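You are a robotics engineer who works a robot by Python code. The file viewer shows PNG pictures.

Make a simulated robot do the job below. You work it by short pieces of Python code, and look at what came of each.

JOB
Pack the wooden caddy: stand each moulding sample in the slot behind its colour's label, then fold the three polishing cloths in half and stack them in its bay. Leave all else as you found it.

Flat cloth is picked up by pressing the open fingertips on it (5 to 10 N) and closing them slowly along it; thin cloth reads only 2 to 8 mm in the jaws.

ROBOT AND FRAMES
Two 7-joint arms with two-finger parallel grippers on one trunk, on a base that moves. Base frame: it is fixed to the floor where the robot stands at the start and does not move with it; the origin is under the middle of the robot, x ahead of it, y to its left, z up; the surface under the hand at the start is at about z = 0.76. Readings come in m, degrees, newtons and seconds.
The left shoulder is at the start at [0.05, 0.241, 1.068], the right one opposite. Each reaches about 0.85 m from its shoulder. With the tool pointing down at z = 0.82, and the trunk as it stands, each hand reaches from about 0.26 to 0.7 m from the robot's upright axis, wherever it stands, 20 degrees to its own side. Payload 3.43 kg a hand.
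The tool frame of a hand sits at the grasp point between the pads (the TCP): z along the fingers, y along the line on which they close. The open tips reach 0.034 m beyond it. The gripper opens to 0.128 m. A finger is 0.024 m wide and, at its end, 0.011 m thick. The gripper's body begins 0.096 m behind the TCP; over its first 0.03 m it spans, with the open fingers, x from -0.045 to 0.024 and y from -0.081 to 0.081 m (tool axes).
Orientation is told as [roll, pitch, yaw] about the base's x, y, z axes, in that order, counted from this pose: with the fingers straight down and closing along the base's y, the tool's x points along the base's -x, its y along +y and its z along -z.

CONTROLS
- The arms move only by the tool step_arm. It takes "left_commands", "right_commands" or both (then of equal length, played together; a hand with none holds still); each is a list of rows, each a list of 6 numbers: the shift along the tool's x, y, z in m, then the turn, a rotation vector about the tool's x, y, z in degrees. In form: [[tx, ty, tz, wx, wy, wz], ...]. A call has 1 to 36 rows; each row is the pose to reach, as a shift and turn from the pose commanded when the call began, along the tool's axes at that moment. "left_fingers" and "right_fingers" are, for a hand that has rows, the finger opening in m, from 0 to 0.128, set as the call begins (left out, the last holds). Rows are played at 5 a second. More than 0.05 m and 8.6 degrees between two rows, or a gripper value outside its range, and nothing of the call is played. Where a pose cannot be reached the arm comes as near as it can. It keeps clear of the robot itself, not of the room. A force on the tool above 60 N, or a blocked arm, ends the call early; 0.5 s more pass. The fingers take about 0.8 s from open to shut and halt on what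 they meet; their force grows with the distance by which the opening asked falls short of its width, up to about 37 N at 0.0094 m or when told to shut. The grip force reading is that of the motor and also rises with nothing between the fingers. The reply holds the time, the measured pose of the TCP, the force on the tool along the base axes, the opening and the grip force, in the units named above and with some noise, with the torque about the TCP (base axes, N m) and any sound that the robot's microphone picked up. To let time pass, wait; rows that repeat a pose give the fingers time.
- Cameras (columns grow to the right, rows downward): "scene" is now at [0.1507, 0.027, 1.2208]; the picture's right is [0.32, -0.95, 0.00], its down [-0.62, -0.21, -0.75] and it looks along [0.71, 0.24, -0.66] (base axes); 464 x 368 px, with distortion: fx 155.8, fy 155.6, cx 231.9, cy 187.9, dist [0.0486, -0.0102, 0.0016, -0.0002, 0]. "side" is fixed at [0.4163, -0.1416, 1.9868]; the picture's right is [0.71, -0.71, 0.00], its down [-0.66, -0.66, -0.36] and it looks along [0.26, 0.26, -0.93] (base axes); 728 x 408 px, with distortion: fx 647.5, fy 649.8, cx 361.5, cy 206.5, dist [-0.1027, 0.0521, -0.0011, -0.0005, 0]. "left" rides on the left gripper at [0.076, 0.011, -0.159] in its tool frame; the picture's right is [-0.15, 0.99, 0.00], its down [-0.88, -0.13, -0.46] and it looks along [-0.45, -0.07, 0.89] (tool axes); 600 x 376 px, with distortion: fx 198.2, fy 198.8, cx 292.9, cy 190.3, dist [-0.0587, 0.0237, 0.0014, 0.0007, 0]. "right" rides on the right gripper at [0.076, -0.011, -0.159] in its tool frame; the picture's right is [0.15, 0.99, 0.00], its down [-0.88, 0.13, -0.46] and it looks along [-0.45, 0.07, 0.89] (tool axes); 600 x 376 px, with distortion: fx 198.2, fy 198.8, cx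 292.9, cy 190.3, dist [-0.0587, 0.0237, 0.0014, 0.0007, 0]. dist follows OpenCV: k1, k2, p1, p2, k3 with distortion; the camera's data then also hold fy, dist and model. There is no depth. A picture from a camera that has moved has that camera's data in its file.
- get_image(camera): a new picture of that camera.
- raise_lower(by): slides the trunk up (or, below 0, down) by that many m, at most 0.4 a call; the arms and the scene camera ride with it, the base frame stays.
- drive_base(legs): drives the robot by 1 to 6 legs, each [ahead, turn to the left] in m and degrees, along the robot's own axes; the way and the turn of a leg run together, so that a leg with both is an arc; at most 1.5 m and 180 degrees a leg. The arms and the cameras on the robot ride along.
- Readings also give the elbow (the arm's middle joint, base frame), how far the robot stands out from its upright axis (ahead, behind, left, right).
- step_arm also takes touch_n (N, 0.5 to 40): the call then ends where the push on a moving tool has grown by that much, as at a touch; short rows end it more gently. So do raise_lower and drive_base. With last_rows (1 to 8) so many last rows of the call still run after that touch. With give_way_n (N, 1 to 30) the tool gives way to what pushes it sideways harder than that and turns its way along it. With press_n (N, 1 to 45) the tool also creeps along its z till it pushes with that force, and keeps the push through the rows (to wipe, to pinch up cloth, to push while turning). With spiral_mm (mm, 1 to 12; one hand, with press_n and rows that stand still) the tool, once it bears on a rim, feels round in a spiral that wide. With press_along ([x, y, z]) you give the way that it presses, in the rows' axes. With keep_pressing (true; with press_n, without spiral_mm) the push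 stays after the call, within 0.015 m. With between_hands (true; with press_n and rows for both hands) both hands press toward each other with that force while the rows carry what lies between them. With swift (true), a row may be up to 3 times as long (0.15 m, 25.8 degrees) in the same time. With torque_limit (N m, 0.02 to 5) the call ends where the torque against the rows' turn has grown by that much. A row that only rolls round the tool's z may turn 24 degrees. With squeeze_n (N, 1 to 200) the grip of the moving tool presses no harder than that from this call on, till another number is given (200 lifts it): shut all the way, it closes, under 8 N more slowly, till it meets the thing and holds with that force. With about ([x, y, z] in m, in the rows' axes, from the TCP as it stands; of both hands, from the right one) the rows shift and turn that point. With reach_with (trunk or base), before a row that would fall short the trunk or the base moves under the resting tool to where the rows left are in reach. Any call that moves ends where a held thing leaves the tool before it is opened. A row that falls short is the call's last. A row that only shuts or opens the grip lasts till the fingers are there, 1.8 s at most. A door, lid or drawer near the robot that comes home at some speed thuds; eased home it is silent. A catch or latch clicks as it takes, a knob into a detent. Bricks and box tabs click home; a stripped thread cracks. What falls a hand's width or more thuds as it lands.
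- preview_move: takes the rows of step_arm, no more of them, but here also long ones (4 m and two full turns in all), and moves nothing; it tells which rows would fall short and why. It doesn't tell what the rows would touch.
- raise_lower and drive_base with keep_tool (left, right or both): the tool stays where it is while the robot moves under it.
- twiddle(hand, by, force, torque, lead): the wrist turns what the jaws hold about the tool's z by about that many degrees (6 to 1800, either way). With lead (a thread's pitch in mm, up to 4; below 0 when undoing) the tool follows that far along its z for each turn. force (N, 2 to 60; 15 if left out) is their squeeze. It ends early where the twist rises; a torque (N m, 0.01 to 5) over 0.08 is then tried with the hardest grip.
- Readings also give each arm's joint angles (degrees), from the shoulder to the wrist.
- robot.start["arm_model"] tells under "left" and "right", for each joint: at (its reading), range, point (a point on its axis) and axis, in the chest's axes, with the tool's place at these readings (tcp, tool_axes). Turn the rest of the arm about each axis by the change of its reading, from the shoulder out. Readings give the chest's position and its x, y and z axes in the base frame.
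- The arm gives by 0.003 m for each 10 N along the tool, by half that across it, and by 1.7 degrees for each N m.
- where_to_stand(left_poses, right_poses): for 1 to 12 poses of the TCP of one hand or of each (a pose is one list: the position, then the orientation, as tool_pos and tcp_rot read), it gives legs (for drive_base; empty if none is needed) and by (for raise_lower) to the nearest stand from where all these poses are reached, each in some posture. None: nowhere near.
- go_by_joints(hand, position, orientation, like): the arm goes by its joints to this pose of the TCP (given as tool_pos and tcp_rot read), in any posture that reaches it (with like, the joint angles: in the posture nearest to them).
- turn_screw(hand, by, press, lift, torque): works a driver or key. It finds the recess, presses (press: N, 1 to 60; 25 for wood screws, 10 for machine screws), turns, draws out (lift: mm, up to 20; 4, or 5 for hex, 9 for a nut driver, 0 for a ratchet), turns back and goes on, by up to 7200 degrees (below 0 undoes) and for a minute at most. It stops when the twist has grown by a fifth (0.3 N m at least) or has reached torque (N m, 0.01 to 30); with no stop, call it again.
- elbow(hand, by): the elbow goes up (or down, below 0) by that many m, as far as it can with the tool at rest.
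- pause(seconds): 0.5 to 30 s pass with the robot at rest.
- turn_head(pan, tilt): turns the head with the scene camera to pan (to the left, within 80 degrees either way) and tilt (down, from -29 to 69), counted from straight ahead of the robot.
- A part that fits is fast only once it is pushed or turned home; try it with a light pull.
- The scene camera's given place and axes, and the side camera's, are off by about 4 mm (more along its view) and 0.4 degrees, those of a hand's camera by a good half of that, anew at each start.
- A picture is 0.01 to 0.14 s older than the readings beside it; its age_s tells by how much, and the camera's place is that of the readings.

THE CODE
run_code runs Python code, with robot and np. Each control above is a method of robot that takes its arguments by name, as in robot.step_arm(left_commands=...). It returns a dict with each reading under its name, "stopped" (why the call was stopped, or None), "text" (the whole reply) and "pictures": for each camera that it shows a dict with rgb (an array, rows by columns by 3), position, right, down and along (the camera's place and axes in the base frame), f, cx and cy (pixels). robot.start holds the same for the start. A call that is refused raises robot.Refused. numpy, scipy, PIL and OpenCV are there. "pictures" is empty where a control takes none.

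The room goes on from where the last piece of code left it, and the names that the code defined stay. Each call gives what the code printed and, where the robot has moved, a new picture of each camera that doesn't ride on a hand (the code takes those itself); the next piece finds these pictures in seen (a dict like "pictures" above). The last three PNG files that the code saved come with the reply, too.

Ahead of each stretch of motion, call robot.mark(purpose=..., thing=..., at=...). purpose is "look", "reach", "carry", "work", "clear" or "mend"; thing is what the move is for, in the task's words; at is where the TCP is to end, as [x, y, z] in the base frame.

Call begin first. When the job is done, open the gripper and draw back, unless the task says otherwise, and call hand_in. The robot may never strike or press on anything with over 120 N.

Request:
begin()

```text
The code runs in /workdir/runs/start0.
clock: 0.0
left_tool_pos: [0.4261, 0.3065, 0.948]
left_tcp_rot: [0.0, 0.2, 0.1]
left_contact_force: [0.0, 0.0, 0.0]
left_torque: [0.0, 0.0, 0.0]
left_gripper_width: 0.1279
left_gripper_force: 0.1
left_joint angles: [114.8, 60.9, -99.8, 105.8, 105.0, -98.4, 45.1]
left_elbow: [0.204, 0.502, 1.136]
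right_tool_pos: [0.437, -0.0542, 1.0277]
right_tcp_rot: [0.0, 0.0, 0.0]
right_contact_force: [0.0, 0.0, 0.0]
right_torque: [0.0, 0.0, 0.0]
right_gripper_width: 0.1279
right_gripper_force: 0.0
right_joint angles: [119.0, 19.0, -93.0, 86.4, -62.9, 98.1, -111.4]
right_elbow: [0.313, -0.323, 1.213]
trunk travel left (down, up): [-0.24, 0.161]
robot x, y, heading: [-0.0021, 0.0025, 0.1]
stands out: [0.48, 0.28, 0.57, 0.38]
chest position: [0.0, -0.0, 1.0684]
chest axes: [[1.0, 0.0, 0.0], [0.0, 1.0, 0.0], [0.0, 0.0, 1.0]]
head pan, tilt: [18.5, 41.2]
at 0 s; pictures: scene, side
```

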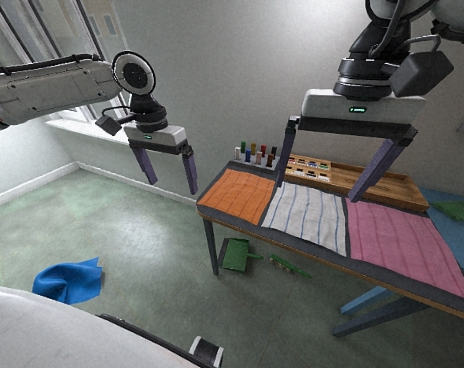

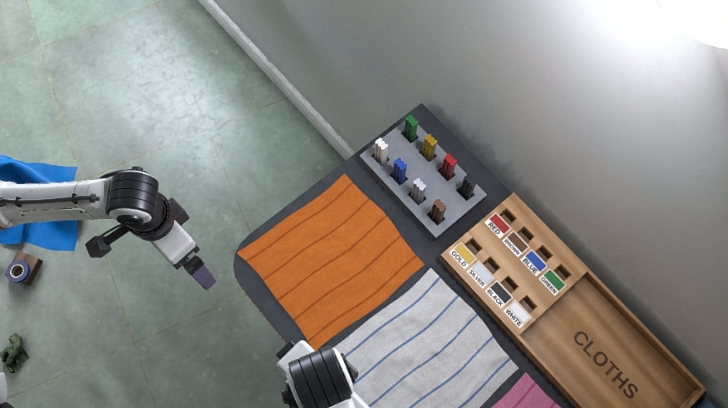

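```python
from PIL import Image
import cv2, json
print(robot.start.keys())
for k,v in robot.start['pictures'].items():
    print(k,{a:(b if a!='rgb' else b.shape) for a,b in v.items()})
def save(p,name,scale=2,crop=None):
    im=Image.fromarray(p['rgb'] if isinstance(p,dict) else p)
    if crop: im=im.crop(crop)
    im=im.resize((int(im.width*scale),int(im.height*scale)),Image.LANCZOS); im.save(name)
P0=robot.start['pictures']
save(P0['side'],'side_zoom.png',4,(340,80,728,408))
save(P0['scene'],'scene_zoom.png',4,(170,110,464,340))
r=robot.get_image(camera='right'); print(r.keys()); 
save(r['pictures']['right'],'right0.png',2)
print({a:(b if a!='rgb' else b.shape) for a,b in r['pictures']['right'].items()})
print(robot.start['arm_model'])
```

```text
dict_keys(['stopped', 'text', 'clock', 'left_tool_pos', 'left_tcp_rot', 'left_contact_force', 'left_torque', 'left_gripper_width', 'left_gripper_force', 'left_joint angles', 'left_elbow', 'right_tool_pos', 'right_tcp_rot', 'right_contact_force', 'right_torque', 'right_gripper_width', 'right_gripper_force', 'right_joint angles', 'right_elbow', 'trunk travel left (down, up)', 'robot x, y, heading', 'stands out', 'chest position', 'chest axes', 'head pan, tilt', 'pictures', 'arm_model'])
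scene {'position': array([0.1507, 0.027 , 1.2208]), 'right': array([ 0.3175, -0.9483,  0.    ]), 'down': array([-0.6241, -0.2089, -0.7529]), 'along': array([ 0.714 ,  0.239 , -0.6581]), 'f': 155.8, 'cx': 231.9, 'cy': 187.9, 'fy': 155.6, 'dist': array([ 0.0486, -0.0102,  0.0016, -0.0002,  0.    ]), 'model': 'radial', 'age_s': 0.026, 'rgb': (368, 464, 3)}
right {'position': array([ 0.3611, -0.0659,  1.1877]), 'right': array([-1.467e-01,  9.892e-01, -8.000e-04]), 'down': array([0.8805, 0.131 , 0.4557]), 'along': array([ 0.4508,  0.0662, -0.8902]), 'f': 198.2, 'cx': 292.9, 'cy': 190.3, 'fy': 198.8, 'dist': array([-0.0587,  0.0237,  0.0014,  0.0007,  0.    ]), 'model': 'radial', 'age_s': 0.038, 'rgb': (376, 600, 3)}
left {'position': array([0.3503, 0.3179, 1.1077]), 'right': array([ 0.1451,  0.9894, -0.0012]), 'down': array([ 0.8823, -0.1289,  0.4526]), 'along': array([ 0.4476, -0.0668, -0.8917]), 'f': 198.2, 'cx': 292.9, 'cy': 190.3, 'fy': 198.8, 'dist': array([-0.0587,  0.0237,  0.0014,  0.0007,  0.    ]), 'model': 'radial', 'age_s': 0.044, 'rgb': (376, 600, 3)}
side {'position': array([ 0.4163, -0.1416,  1.9868]), 'right': array([ 0.707 , -0.7072,  0.    ]), 'down': array([-0.6586, -0.6584, -0.3643]), 'along': array([ 0.2576,  0.2576, -0.9313]), 'f': 647.5, 'cx': 361.5, 'cy': 206.5, 'fy': 649.8, 'dist': array([-0.1027,  0.0521, -0.0011, -0.0005,  0.    ]), 'model': 'radial', 'age_s': 0.029, 'rgb': (408, 728, 3)}
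dict_keys(['stopped', 'text', 'taken', 'pictures'])
{'position': array([ 0.3611, -0.0659,  1.1877]), 'right': array([-1.467e-01,  9.892e-01, -8.000e-04]), 'down': array([0.8805, 0.131 , 0.4557]), 'along': array([ 0.4508,  0.0662, -0.8902]), 'f': 198.2, 'cx': 292.9, 'cy': 190.3, 'fy': 198.8, 'dist': array([-0.0587,  0.0237,  0.0014,  0.0007,  0.    ]), 'model': 'radial', 'age_s': 0.038, 'rgb': (376, 600, 3)}
{'left': {'at': [114.81, 60.86, -99.78, 105.84, 104.99, -98.42, 45.11], 'range': [[-66.0, 170.0], [-23.0, 147.0], [-147.0, 147.0], [2.0, 144.0], [-164.0, 164.0], [-115.0, 115.0], [-172.0, 172.0]], 'point': [[0.05, 0.1768, 0.0], [0.05, 0.2412, 0.0], [0.0911, 0.3224, 0.019], [0.2041, 0.5023, 0.0675], [0.2844, 0.4493, 0.0863], [0.4271, 0.3065, 0.1156], [0.4269, 0.3065, 0.0606]], 'axis': [[0.0, -1.0, 0.0], [-0.4196, 0.0, 0.9077], [-0.4419, -0.8735, -0.2043], [0.2789, 0.0827, -0.9568], [-0.6996, 0.6999, -0.1435], [-0.7076, -0.7066, 0.0031], [0.0043, 0.0001, 1.0]], 'slides': [False, False, False, False, False, False, False], 'tcp': [0.4261, 0.3065, -0.1204], 'tool_axes': [[-1.0, -0.0012, 0.0043], [-0.0012, 1.0, -0.0001], [-0.0043, -0.0001, -1.0]]}, 'right': {'at': [118.97, 18.96, -92.99, 86.37, -62.94, 98.09, -111.39], 'range': [[-66.0, 170.0], [-23.0, 147.0], [-147.0, 147.0], [2.0, 144.0], [-164.0, 164.0], [-115.0, 115.0], [-172.0, 172.0]], 'point': [[0.05, -0.1767, 0.0], [0.05, -0.2411, 0.0], [0.1269, -0.2714, 0.0426], [0.3127, -0.323, 0.1442], [0.3634, -0.2422, 0.1667], [0.4371, -0.0541, 0.1953], [0.4371, -0.0541, 0.1403]], 'axis': [[0.0, -1.0, 0.0], [0.4844, 0.0, -0.8749], [0.8274, -0.325, 0.4581], [-0.4689, 0.0494, 0.8819], [0.361, 0.922, 0.1403], [-0.9312, 0.3645, 0.0004], [-0.0006, -0.0003, -1.0]], 'slides': [False, False, False, False, False, False, False], 'tcp': [0.437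, -0.0542, -0.0407], 'tool_axes': [[-1.0, -0.0001, 0.0006], [-0.0001, 1.0, -0.0003], [-0.0006, -0.0003, -1.0]]}}
at 0 s; pictures: side_zoom.png, scene_zoom.png, right0.png
```

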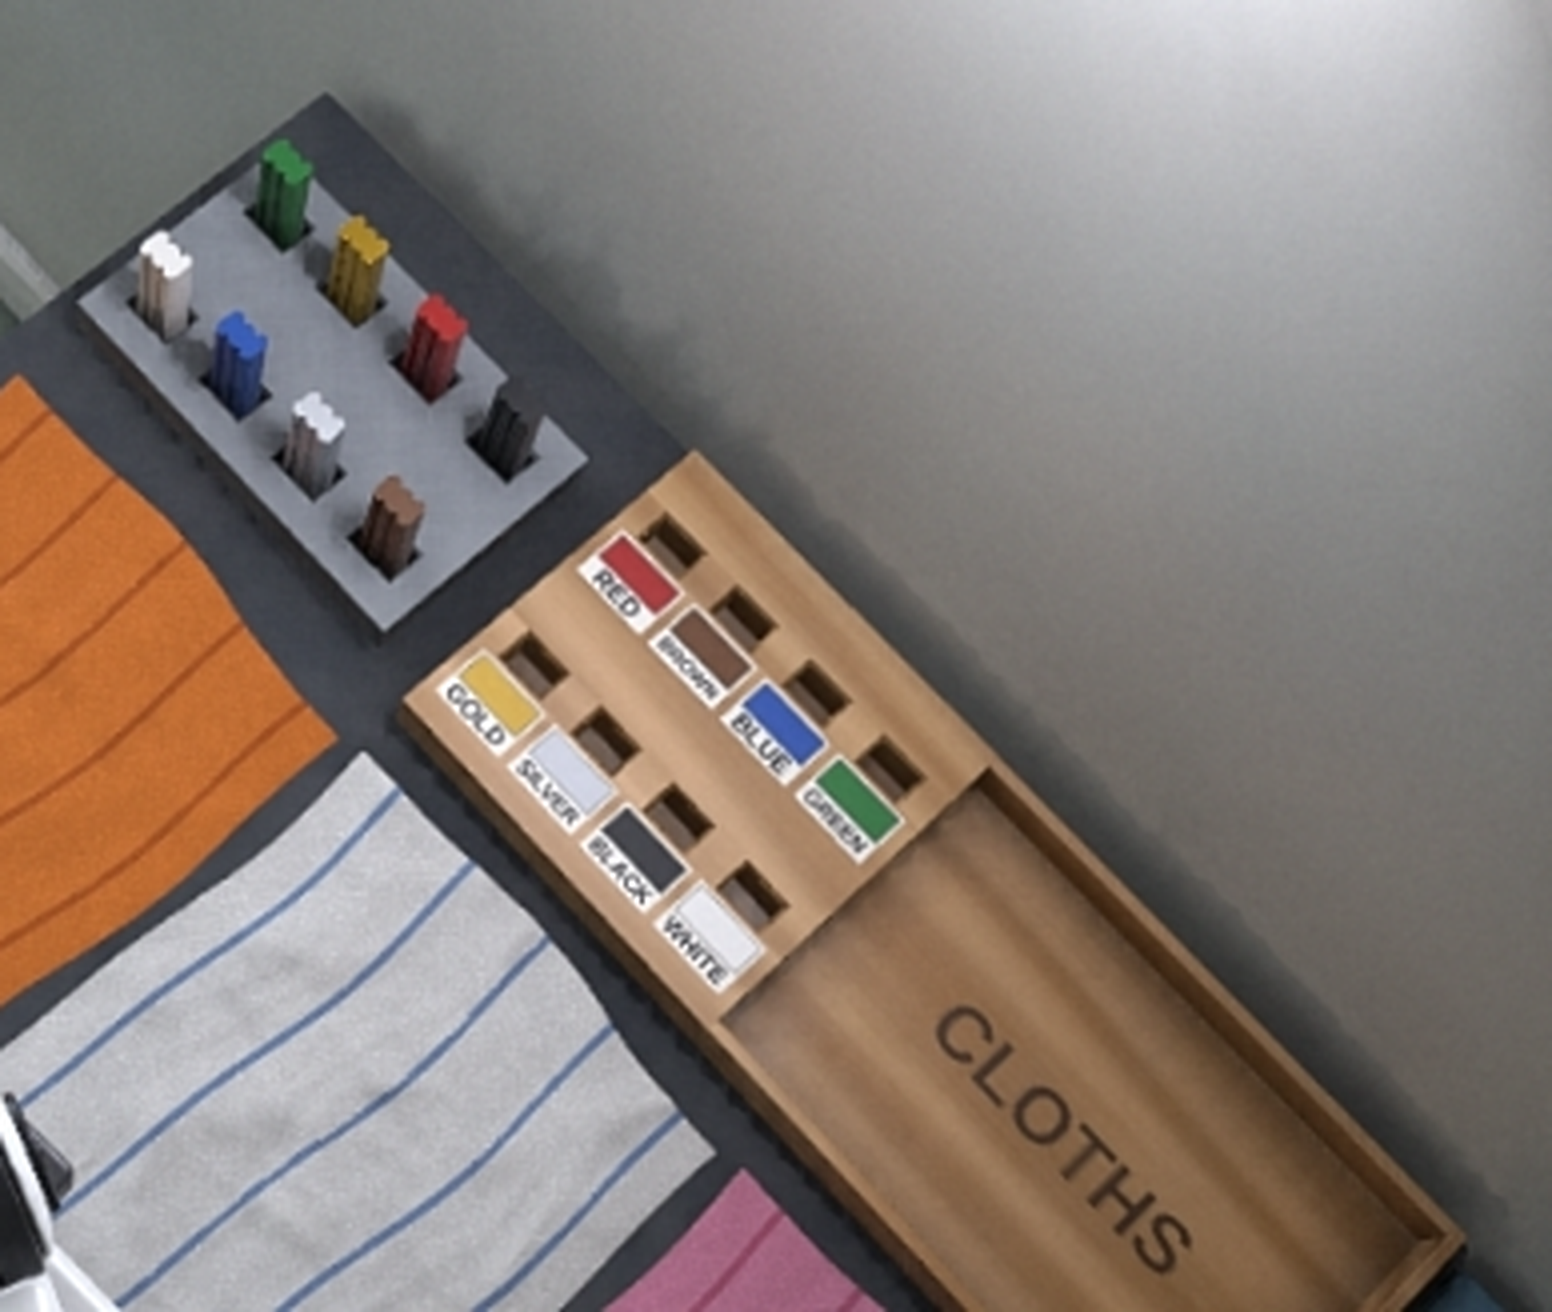

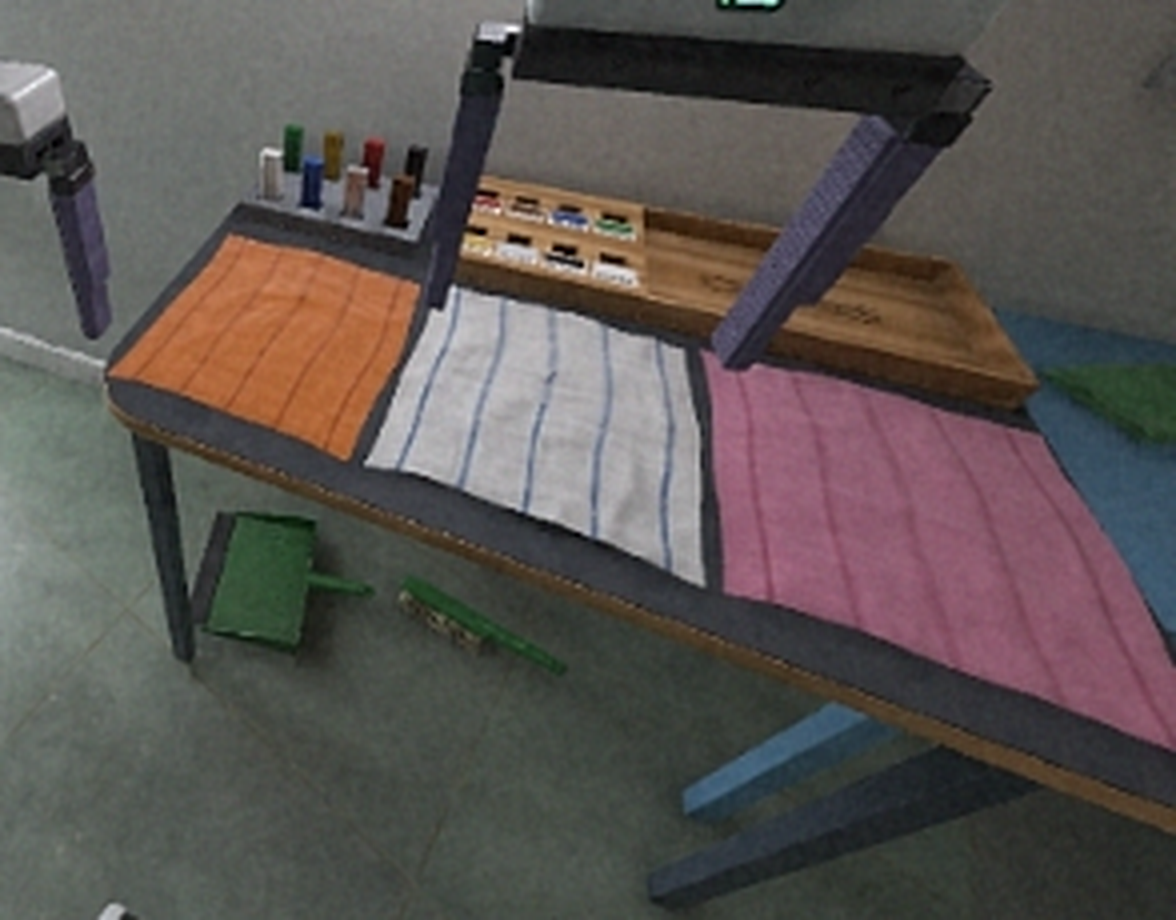

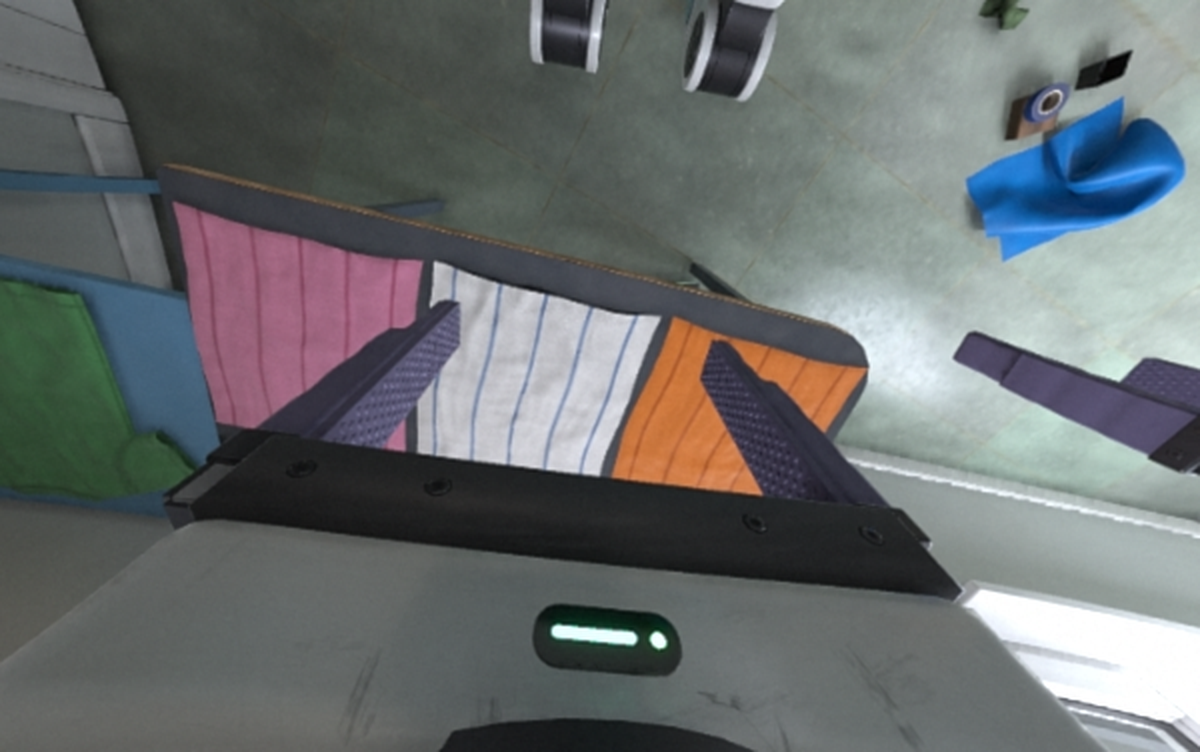

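```python
def K(p): return np.array([[p['f'],0,p['cx']],[0,p.get('fy',p['f']),p['cy']],[0,0,1.]])
def Rc(p): return np.array([p['right'],p['down'],p['along']],float)
def ray(p,uv):
    n=cv2.undistortPointsIter(np.array([[uv]],float),K(p),np.array(p['dist'],float),None,None,(cv2.TERM_CRITERIA_COUNT|cv2.TERM_CRITERIA_EPS,100,1e-10))[0,0]
    d=Rc(p).T@np.array([n[0],n[1],1.]); return d/np.linalg.norm(d)
def onz(p,uv,z):
    d=ray(p,uv); o=np.array(p['position']); return o+d*(z-o[2])/d[2]
def proj(p,X):
    X=np.atleast_2d(np.array(X,float)); c=(X-np.array(p['position']))@Rc(p).T
    x=c[:,0]/c[:,2]; y=c[:,1]/c[:,2]; k1,k2,p1,p2,k3=p['dist']; r2=x*x+y*y
    f=1+k1*r2+k2*r2**2+k3*r2**3
    xd=x*f+2*p1*x*y+p2*(r2+2*x*x); yd=y*f+p1*(r2+2*y*y)+2*p2*x*y
    out=np.stack([xd*p['f']+p['cx'],yd*p.get('fy',p['f'])+p['cy']],1)
    out[(c[:,2]<=0)|(r2>4.5)]=-1000
    return out
def tri(obs):
    A=np.zeros((3,3));b=np.zeros(3)
    for p,uv in obs:
        d=ray(p,uv);M=np.eye(3)-np.outer(d,d);A+=M;b+=M@np.array(p['position'])
    X=np.linalg.solve(A,b)
    return X,[float(np.linalg.norm(np.cross(X-np.array(p['position']),ray(p,uv)))) for p,uv in obs]
from PIL import ImageDraw
def ortho(p,z,xr,yr,res=0.001,name=None,grid=0.05,marks=None):
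    # top-down: up = +x, left = +y
    xs=np.arange(xr[1],xr[0],-res); ys=np.arange(yr[1],yr[0],-res)
    Y,X=np.meshgrid(ys,xs); P=np.stack([X.ravel(),Y.ravel(),np.full(X.size,z)],1)
    uv=proj(p,P).astype(np.float32)
    im=cv2.remap(p['rgb'],uv[:,0].reshape(X.shape),uv[:,1].reshape(X.shape),cv2.INTER_CUBIC)
    raw=im.copy()
    if name:
        I=Image.fromarray(im); D=ImageDraw.Draw(I,'RGBA')
        if grid:
            for x in np.arange(np.ceil(xr[0]/grid)*grid,xr[1],grid):
                v=(xr[1]-x)/res; D.line([(0,v),(I.width,v)],fill=(0,255,255,70)); D.text((2,v),f'{x:.2f}',fill=(255,255,0,255))
            for y in np.arange(np.ceil(yr[0]/grid)*grid,yr[1],grid):
                u=(yr[1]-y)/res; D.line([(u,0),(u,I.height)],fill=(0,255,255,70)); D.text((u+2,2),f'{y:.2f}',fill=(255,255,0,255))
        for m in (marks or []):
            u=(yr[1]-m[1])/res; v=(xr[1]-m[0])/res
            D.line([(u-5,v),(u+5,v)],fill=(255,0,255,255)); D.line([(u,v-5),(u,v+5)],fill=(255,0,255,255))
        I.save(name)
    return raw
S=P0['side'];C=P0['scene'];Rr=P0['right']
def sz(u,v): return (340+(u+.5)/4-.5,80+(v+.5)/4-.5)
def cz(u,v): return (170+(u+.5)/4-.5,110+(v+.5)/4-.5)
for n,a,b in [('or TL',(20,375),(228,236)),('or TR',(337,740),(424,284)),('wh TL',(365,752),(445,286)),('wh TR',(715,1155),(694,350)),('green top',(287,165),(294,127)),('white top',(165,255),(271,151)),('brown top',(400,500),(404,178)),('black top',(520,400),(417,148)),('caddy far R',(1465,1240),(950,259)),('bay TL',(990,765),(644,207)),('bay BL',(720,1020),(640,291)),('rack FR',(385,630),(420,240)),('rack FL',(78,302),(243,198))]:
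    print(n,*tri([(S,sz(*a)),(C,cz(*b))]))
ortho(S,0.76,(0.3,1.05),(-0.6,0.45),0.0008,'o_side.png')
ortho(C,0.76,(0.3,1.05),(-0.6,0.45),0.0008,'o_scene.png')
ortho(Rr,0.76,(0.3,1.05),(-0.6,0.45),0.0008,'o_right.png')
```

```text
or TL [0.78177655 0.26999856 0.7645597 ] [0.0028741142905710413, 0.002874114290571219]
or TR [0.75185149 0.01883758 0.77176536] [0.003809955375293809, 0.0038099553752938514]
wh TL [7.55360035e-01 2.37865167e-04 7.73535513e-01] [0.00844810837343977, 0.008448108373439732]
wh TR [ 0.72691897 -0.24475078  0.77465602] [0.0065497181713658125, 0.006549718171365826]
green top [0.92706584 0.22619975 0.85661088] [0.003074751372439723, 0.0030747513724397016]
white top [0.84844399 0.2341856  0.85772085] [0.002723016387855409, 0.002723016387855322]
brown top [0.8351308  0.0666452  0.85612255] [0.0032199718360855292, 0.003219971836085513]
black top [0.91284146 0.06101274 0.85810888] [0.0023738743915147856, 0.0023738743915148386]
caddy far R [ 0.93438948 -0.51259365  0.80182915] [0.0014803770890181088, 0.0014803770890179967]
bay TL [ 0.95424759 -0.21783553  0.80213536] [0.005047377918740509, 0.0050473779187407]
bay BL [ 0.77186984 -0.19866944  0.80005547] [4.385118066229362e-05, 4.3851180662440924e-05]
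rack FR [0.80128833 0.03520536 0.79785509] [0.005079567234481356, 0.005079567234481361]
rack FL [0.82003059 0.26392342 0.80117213] [0.0045157409441460026, 0.004515740944145998]
at 0 s; pictures: o_side.png, o_scene.png, o_right.png
```

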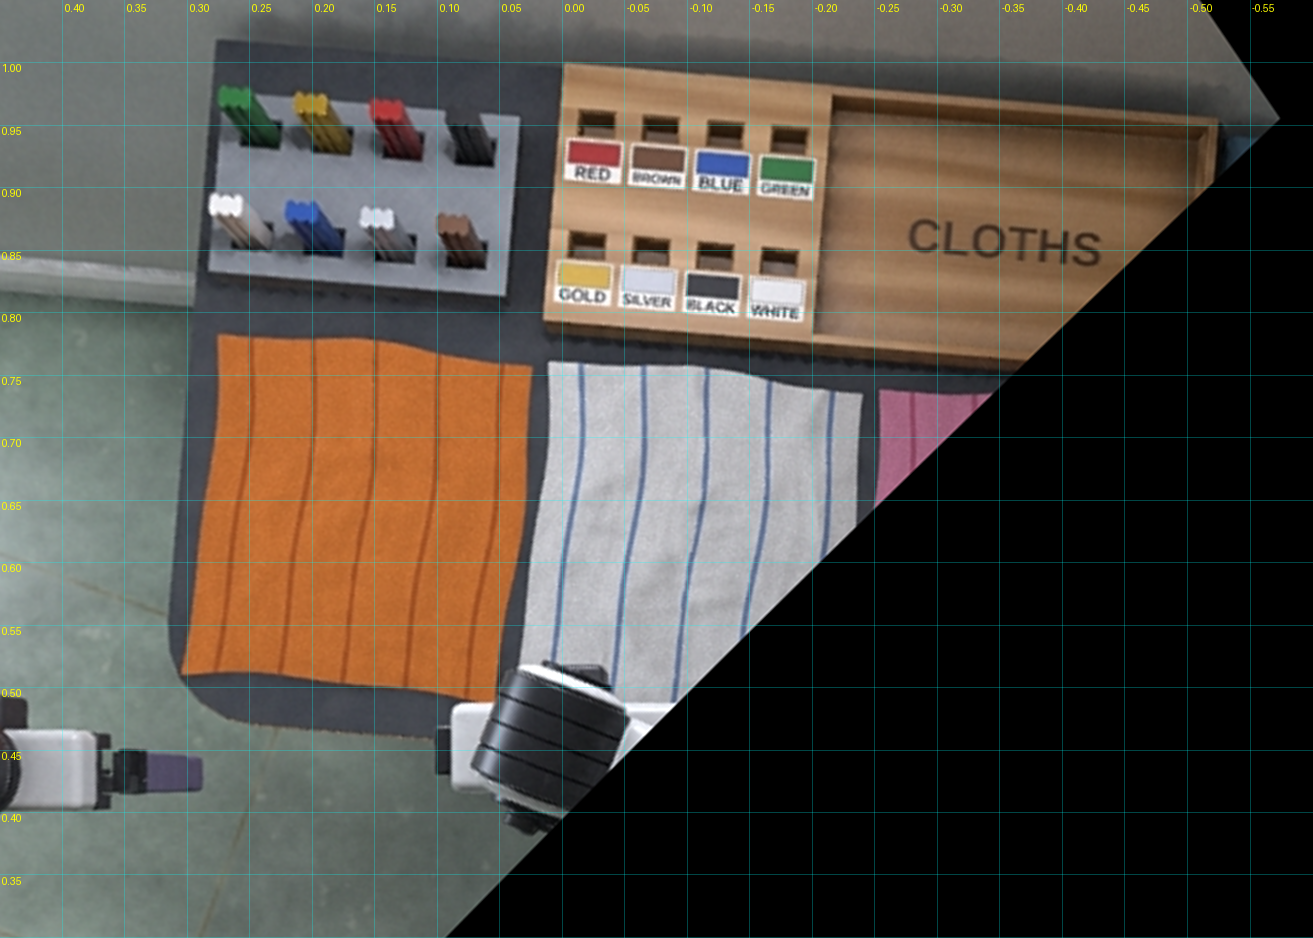

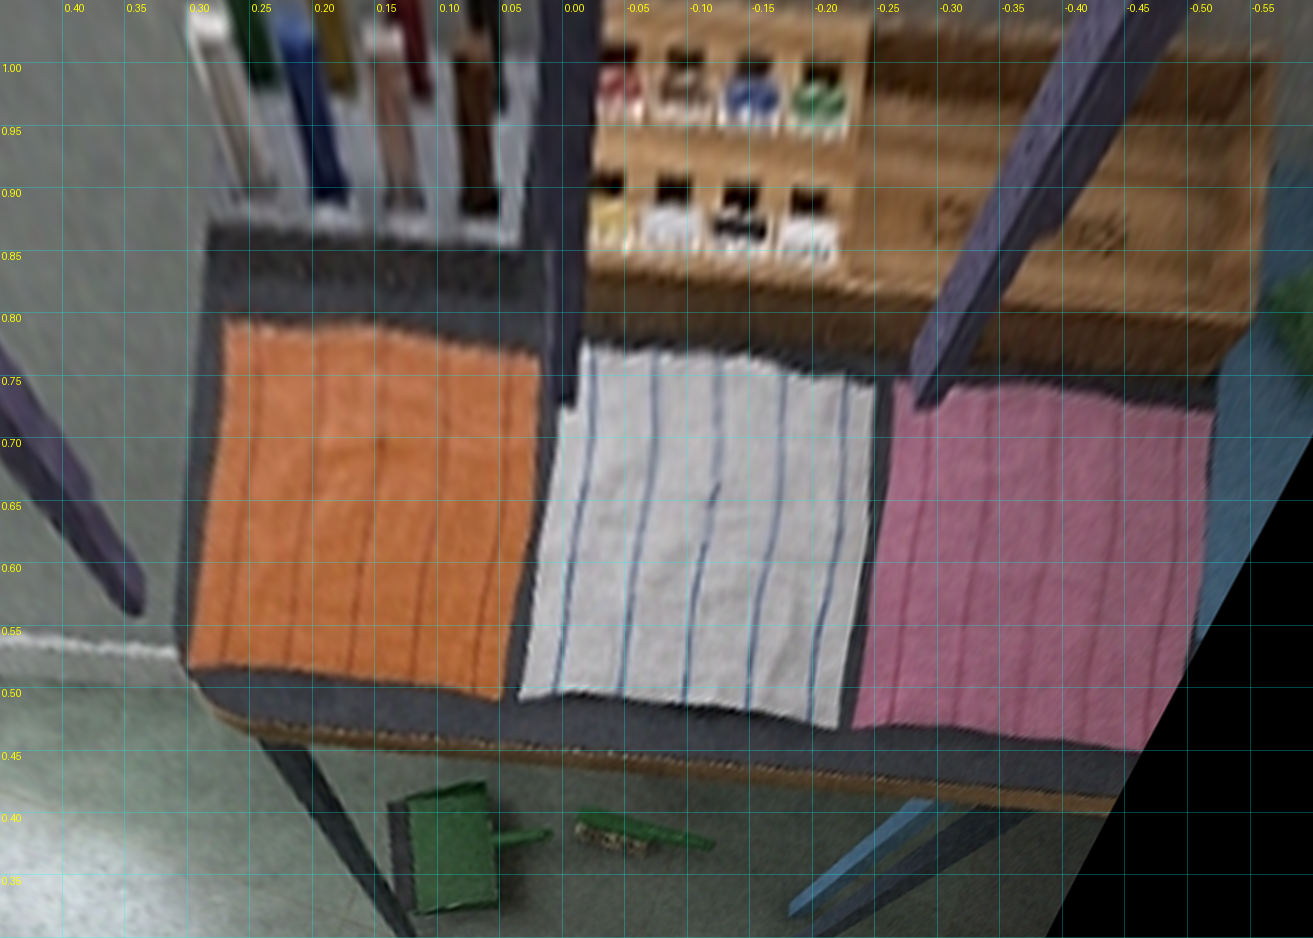

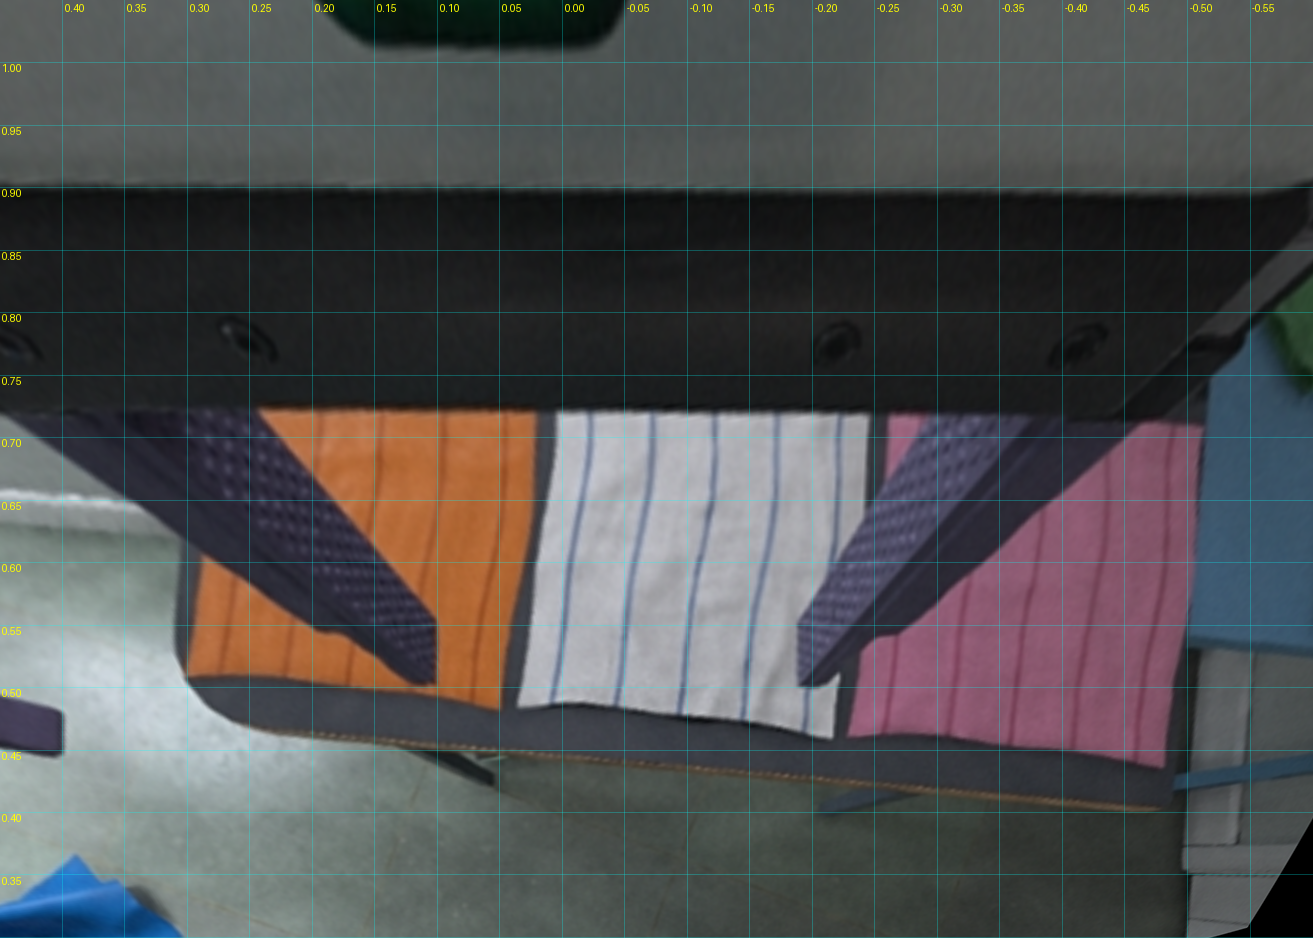

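```python
ortho(C,0.0,(-0.2,1.3),(-1.0,1.0),0.0016,'f_scene.png',grid=0.1)
ortho(Rr,0.0,(-0.4,1.1),(-1.0,1.0),0.0016,'f_right.png',grid=0.1)
save(P0['left'],'left0.png',2)
```

```text
at 0 s; pictures: f_scene.png, f_right.png, left0.png
```

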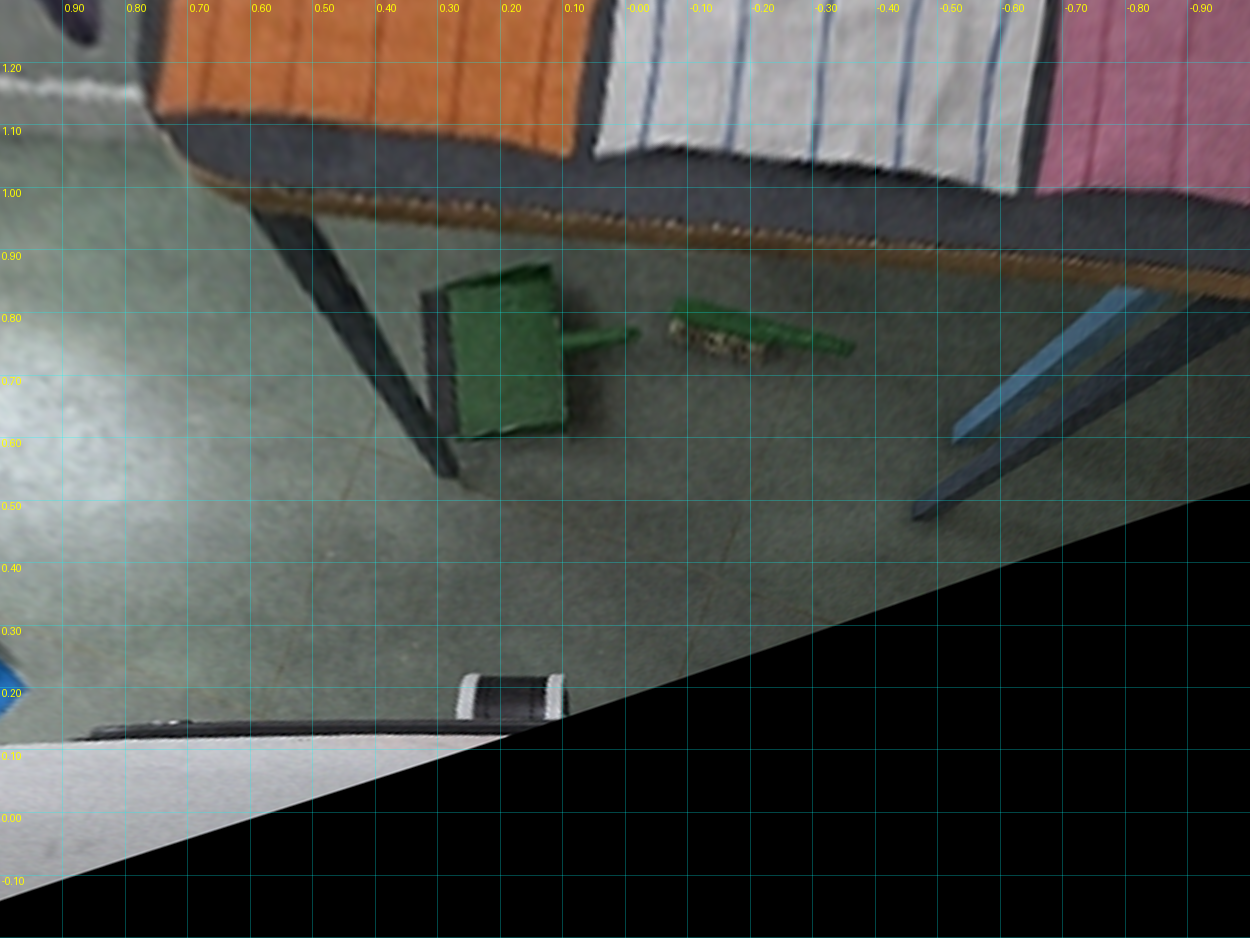

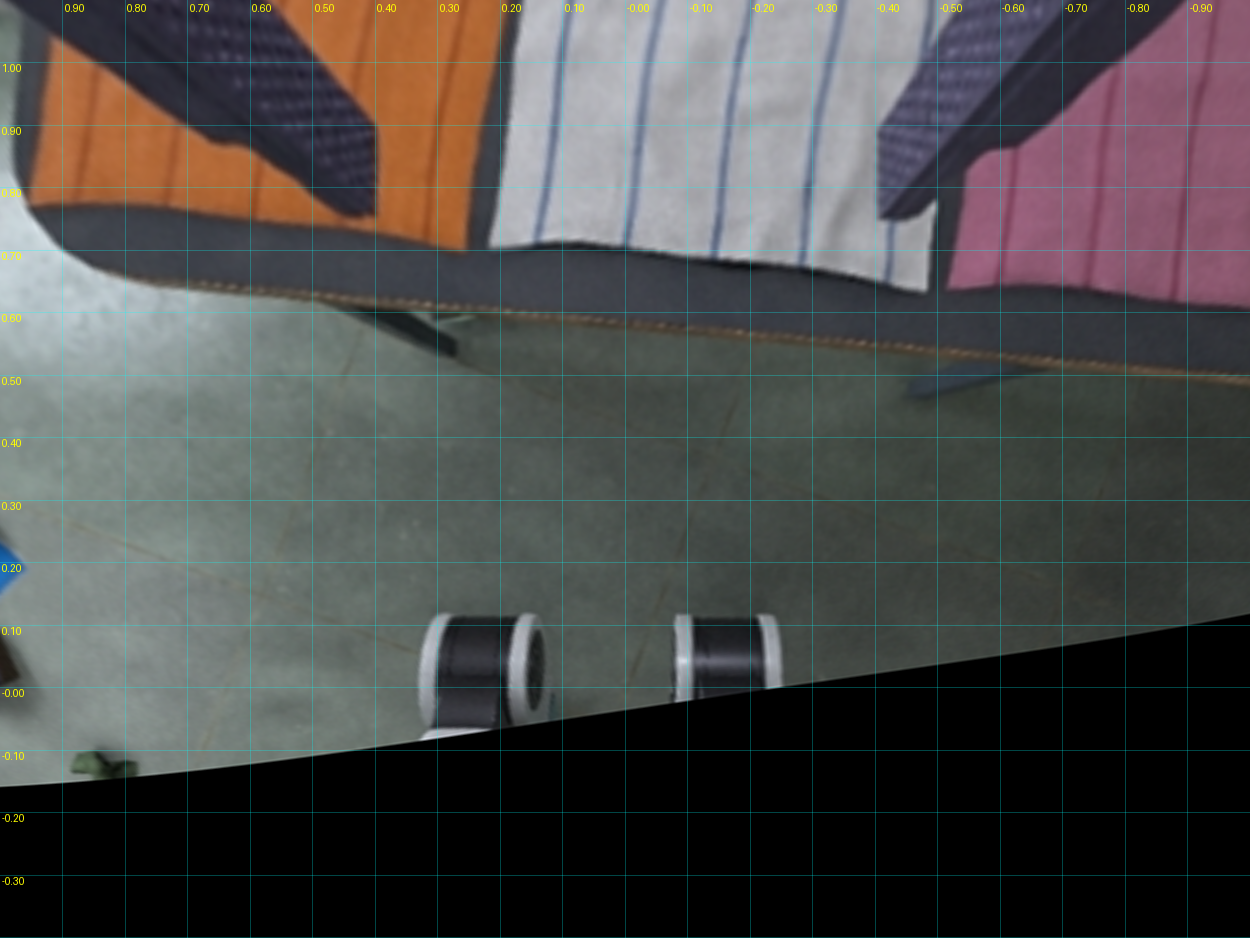

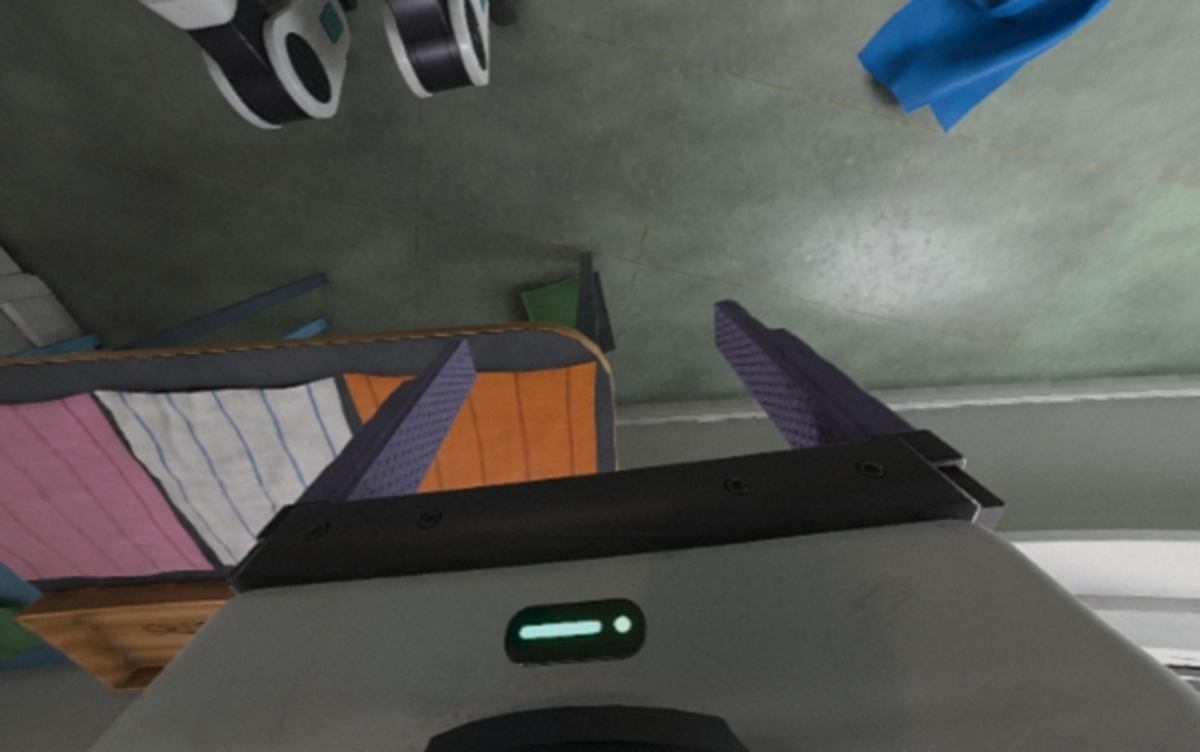

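```python
from scipy.spatial.transform import Rotation as Rot, Slerp
from scipy.optimize import least_squares
R0=np.diag([-1.,1,-1])
def rpy2R(r): return Rot.from_euler('xyz',r,degrees=True).as_matrix()@R0
def R2rpy(R): return Rot.from_matrix(R@R0.T).as_euler('xyz',degrees=True)
def avg(cam,n=8):
    ps=[robot.get_image(camera=cam)['pictures'][cam] for _ in range(n)]
    p=dict(ps[-1]); p['rgb']=np.clip(np.mean([q['rgb'].astype(float) for q in ps],0)+.5,0,255).astype(np.uint8)
    for k in ['position','right','down','along']: p[k]=np.mean([q[k] for q in ps],0)
    return p
S=avg('side',12)
ortho(S,0.80,(0.74,1.02),(-0.25,0.30),0.0004,'o_side.png',grid=0.02)
# wall foot
print('wall foot', onz(S,(200,5),0),onz(S,(340,157),0), onz(P0['left'],(320,200),0), onz(P0['left'],(590,187),0))
ortho(S,0.0,(0.8,1.4),(0.3,1.3),0.001,'o_wall.png',grid=0.05)
ortho(S,0.857,(0.80,0.96),(0.02,0.28),0.00025,'o_tops.png',grid=0.02)
```

```text
wall foot [1.11161358 1.42385737 0.        ] [1.04146339e+00 5.86827979e-01 2.22044605e-16] [1.00046958 0.3972386  0.        ] [1.14697199 2.07296363 0.        ]
at 0 s; pictures: o_side.png, o_wall.png, o_tops.png
```

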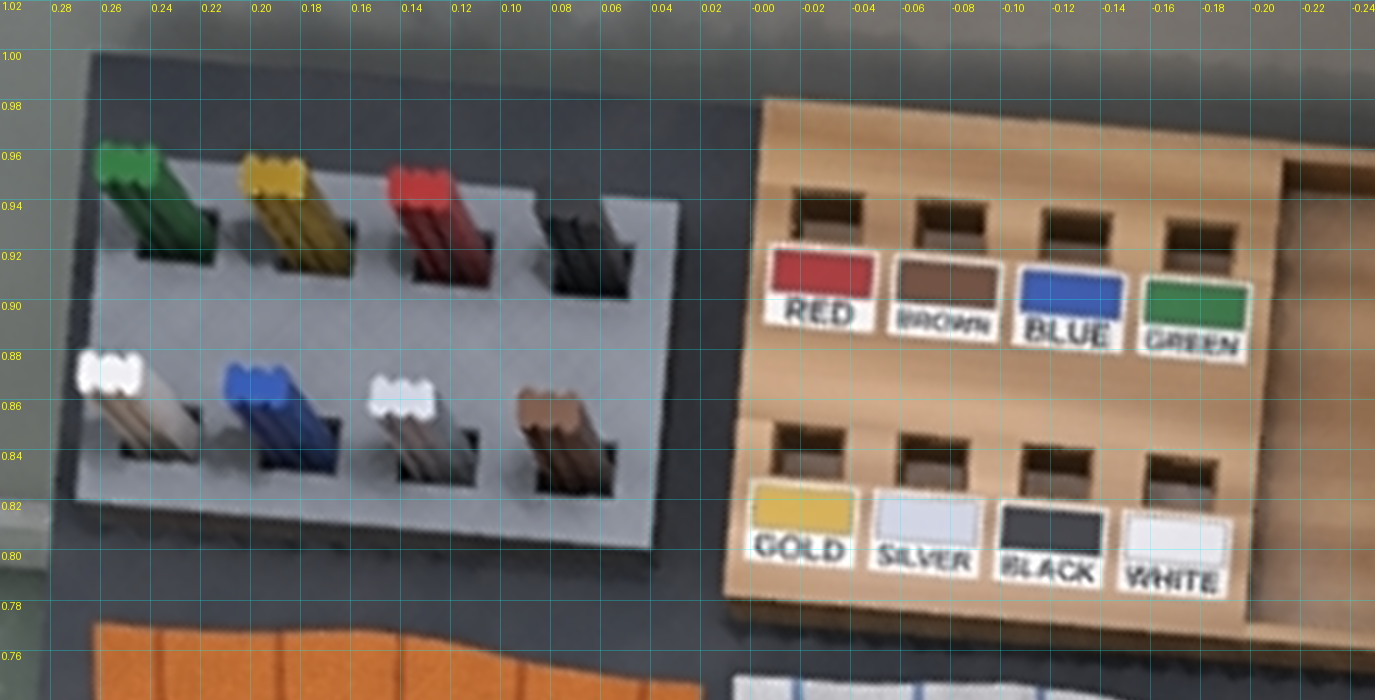

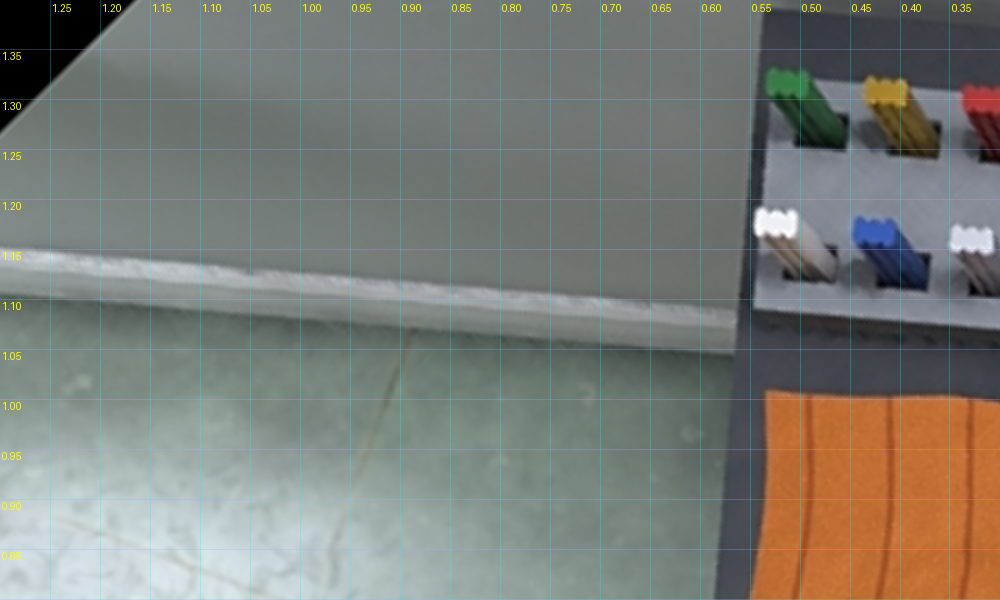

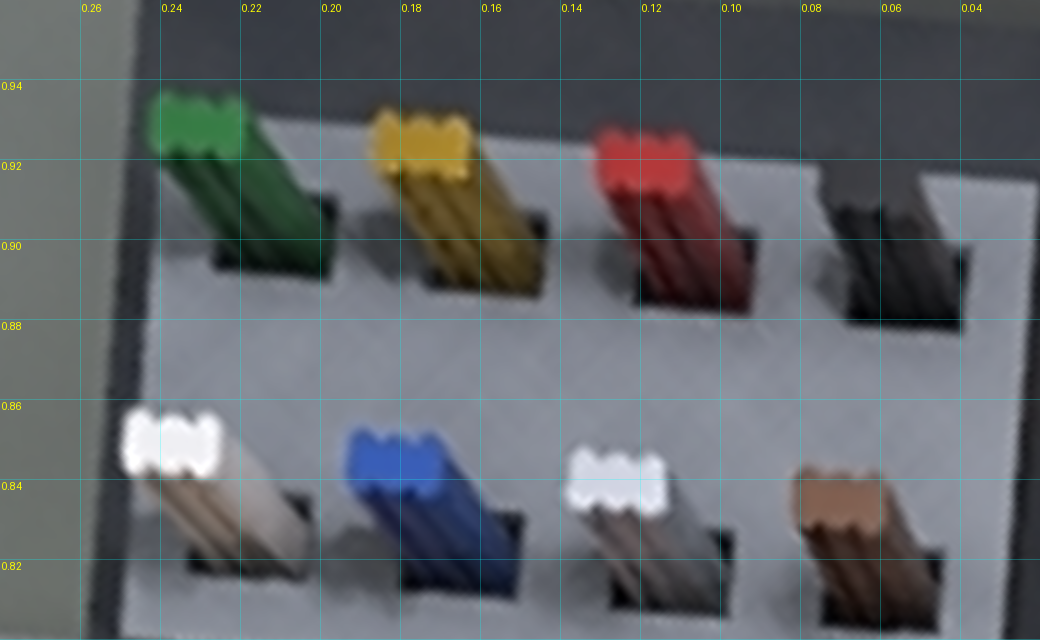

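```python
TH=np.radians(-4.6)
eu=np.array([np.cos(TH),np.sin(TH),0]); ev=np.array([-np.sin(TH),np.cos(TH),0]); ez=np.array([0,0,1.])
def W(u,v,z): return u*eu+v*ev+z*ez
def T(p): p=np.array(p,float); return np.array([p@eu,p@ev,p[2]])
def Rz(d): return Rot.from_euler('z',d,degrees=True).as_matrix()
def Ry(d): return Rot.from_euler('y',d,degrees=True).as_matrix()
def Rx(d): return Rot.from_euler('x',d,degrees=True).as_matrix()
def Rtool(pitch=0,spin=0,yaw=0,roll=0):
    # pitch>0: fingers point away from the robot; spin about the fingers; yaw about z, from the table's axes
    return Rz(np.degrees(TH)+yaw)@Rx(roll)@Ry(-pitch)@Rz(spin)@R0
AM=robot.start['arm_model']
def fk(h,q):
    m=AM[h]; R=np.eye(3); t=np.zeros(3); pts=[]
    for i in range(7):
        a=np.array(m['axis'][i]); a=a/np.linalg.norm(a); p=np.array(m['point'][i])
        pts.append(R@p+t)
        Ri=Rot.from_rotvec(a*np.radians(q[i]-m['at'][i])).as_matrix()
        t=R@(p-Ri@p)+t; R=R@Ri
    return R@np.array(m['tcp'])+t, R@np.array(m['tool_axes']).T, pts
def ik(h,p,R,base,q0=None,cz=1.0684):
    Rb=Rz(base[2]); pc=Rb.T@(np.array(p)-np.array([base[0],base[1],cz])); Rcx=Rb.T@R
    rg=np.array(AM[h]['range']); q0=np.array(AM[h]['at'] if q0 is None else q0,float)
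    def f(q):
        a,b,_=fk(h,q); return np.r_[(a-pc)*1000,Rot.from_matrix(b@Rcx.T).as_rotvec()*200,(q-q0)*0.003]
    s=least_squares(f,np.clip(q0,rg[:,0]+3.1,rg[:,1]-3.1),bounds=(rg[:,0]+3,rg[:,1]-3))
    return s.x,np.linalg.norm(s.fun[:6])
np.set_printoptions(precision=4,suppress=True,linewidth=160)
for n,p in dict(green=(0.928,0.231),black=(0.914,0.063),white=(0.849,0.237),brown=(0.835,0.070),RED=(0.934,-0.031),GREEN=(0.922,-0.180),GOLD=(0.839,-0.024),WHITE=(0.827,-0.172)).items(): print(n,T([*p,0]))
b=W(0.25,-0.13,0); base=(b[0],b[1],-10); print(base)
for n,h,p,R in [('green','left',W(0.906,0.305,0.85),Rtool(25)),('green up','left',W(0.906,0.305,0.96),Rtool(25)),('GREEN','left',W(0.934,-0.105,0.85),Rtool(25)),('GREEN up','left',W(0.934,-0.105,0.96),Rtool(25)),
  ('wh L','left',W(0.62,0.04,0.795),Rtool(0,-90)),('wh R','right',W(0.62,-0.14,0.795),Rtool(0,90)),
  ('pk L','left',W(0.62,-0.225,0.795),Rtool(0,-90)),('pk R','right',W(0.62,-0.405,0.795),Rtool(0,90)),
  ('or L','left',W(0.62,0.31,0.795),Rtool(0,-90)),('or R','right',W(0.62,0.13,0.795),Rtool(0,90)),
  ('bay L','left',W(0.92,-0.19,0.93),Rtool(40,-90)),('bay R','right',W(0.92,-0.37,0.93),Rtool(40,90)),
  ('bay L2','left',W(0.80,-0.19,0.81),Rtool(55,-90)),('bay R2','right',W(0.80,-0.37,0.81),Rtool(55,90))]:
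    q,e=ik(h,p,R,base); print(n,q.round(0),round(e,1),'toolx',R[:,0].round(2))
```

```text
green [0.9065 0.3047 0.    ]
black [0.906  0.1361 0.    ]
white [0.8273 0.3043 0.    ]
brown [0.8267 0.1367 0.    ]
RED [0.9335 0.044  0.    ]
GREEN [ 0.9335 -0.1055  0.    ]
GOLD [0.8382 0.0434 0.    ]
WHITE [ 0.8381 -0.1051  0.    ]
(np.float64(0.23876885945131013), np.float64(-0.14963098528152685), -10)
green [  99.   62. -105.   70.   90.  -61.   15.] 0.0 toolx [-0.9   0.07 -0.42]
green up [ 110.   59. -101.   66.   92.  -75.   12.] 0.0 toolx [-0.9   0.07 -0.42]
GREEN [  97.   10. -105.   58.   82.  -67.   57.] 0.0 toolx [-0.9   0.07 -0.42]
GREEN up [ 107.    9. -102.   53.   90.  -76.   50.] 0.0 toolx [-0.9   0.07 -0.42]
wh L [  98.   54. -108.  127.   88.  -78.  -11.] 0.0 toolx [0.08 1.   0.  ]
wh R [ 102.    7. -109.  109.  -90.   70. -169.] 31.6 toolx [-0.08 -1.    0.  ]
pk L [  94.    3. -100.   94.   93.  -80.    6.] 0.0 toolx [0.08 1.   0.  ]
pk R [ 125.   35. -144.  134. -108.   55. -169.] 75.4 toolx [-0.08 -1.    0.  ]
or L [ 104.   96. -110.  115.   86.  -85.  -66.] 0.0 toolx [0.08 1.   0.  ]
or R [  85.  -20.  -95.   78. -101.   71. -169.] 79.1 toolx [-0.08 -1.    0.  ]
bay L [ 107.    2. -110.   65.   75.  -66.  -15.] 0.0 toolx [ 0.08  1.   -0.  ]
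bay R [ 125.   22. -144.   94. -126.   32. -169.] 49.7 toolx [-0.08 -1.   -0.  ]
bay L2 [ 100.    0. -123.   99.   40.  -78.   33.] 0.0 toolx [ 0.08  1.   -0.  ]
bay R2 [  98.   45. -123.  117. -161.   56. -169.] 3.9 toolx [-0.08 -1.   -0.  ]
at 0 s; pictures: none, as the robot has not moved
```

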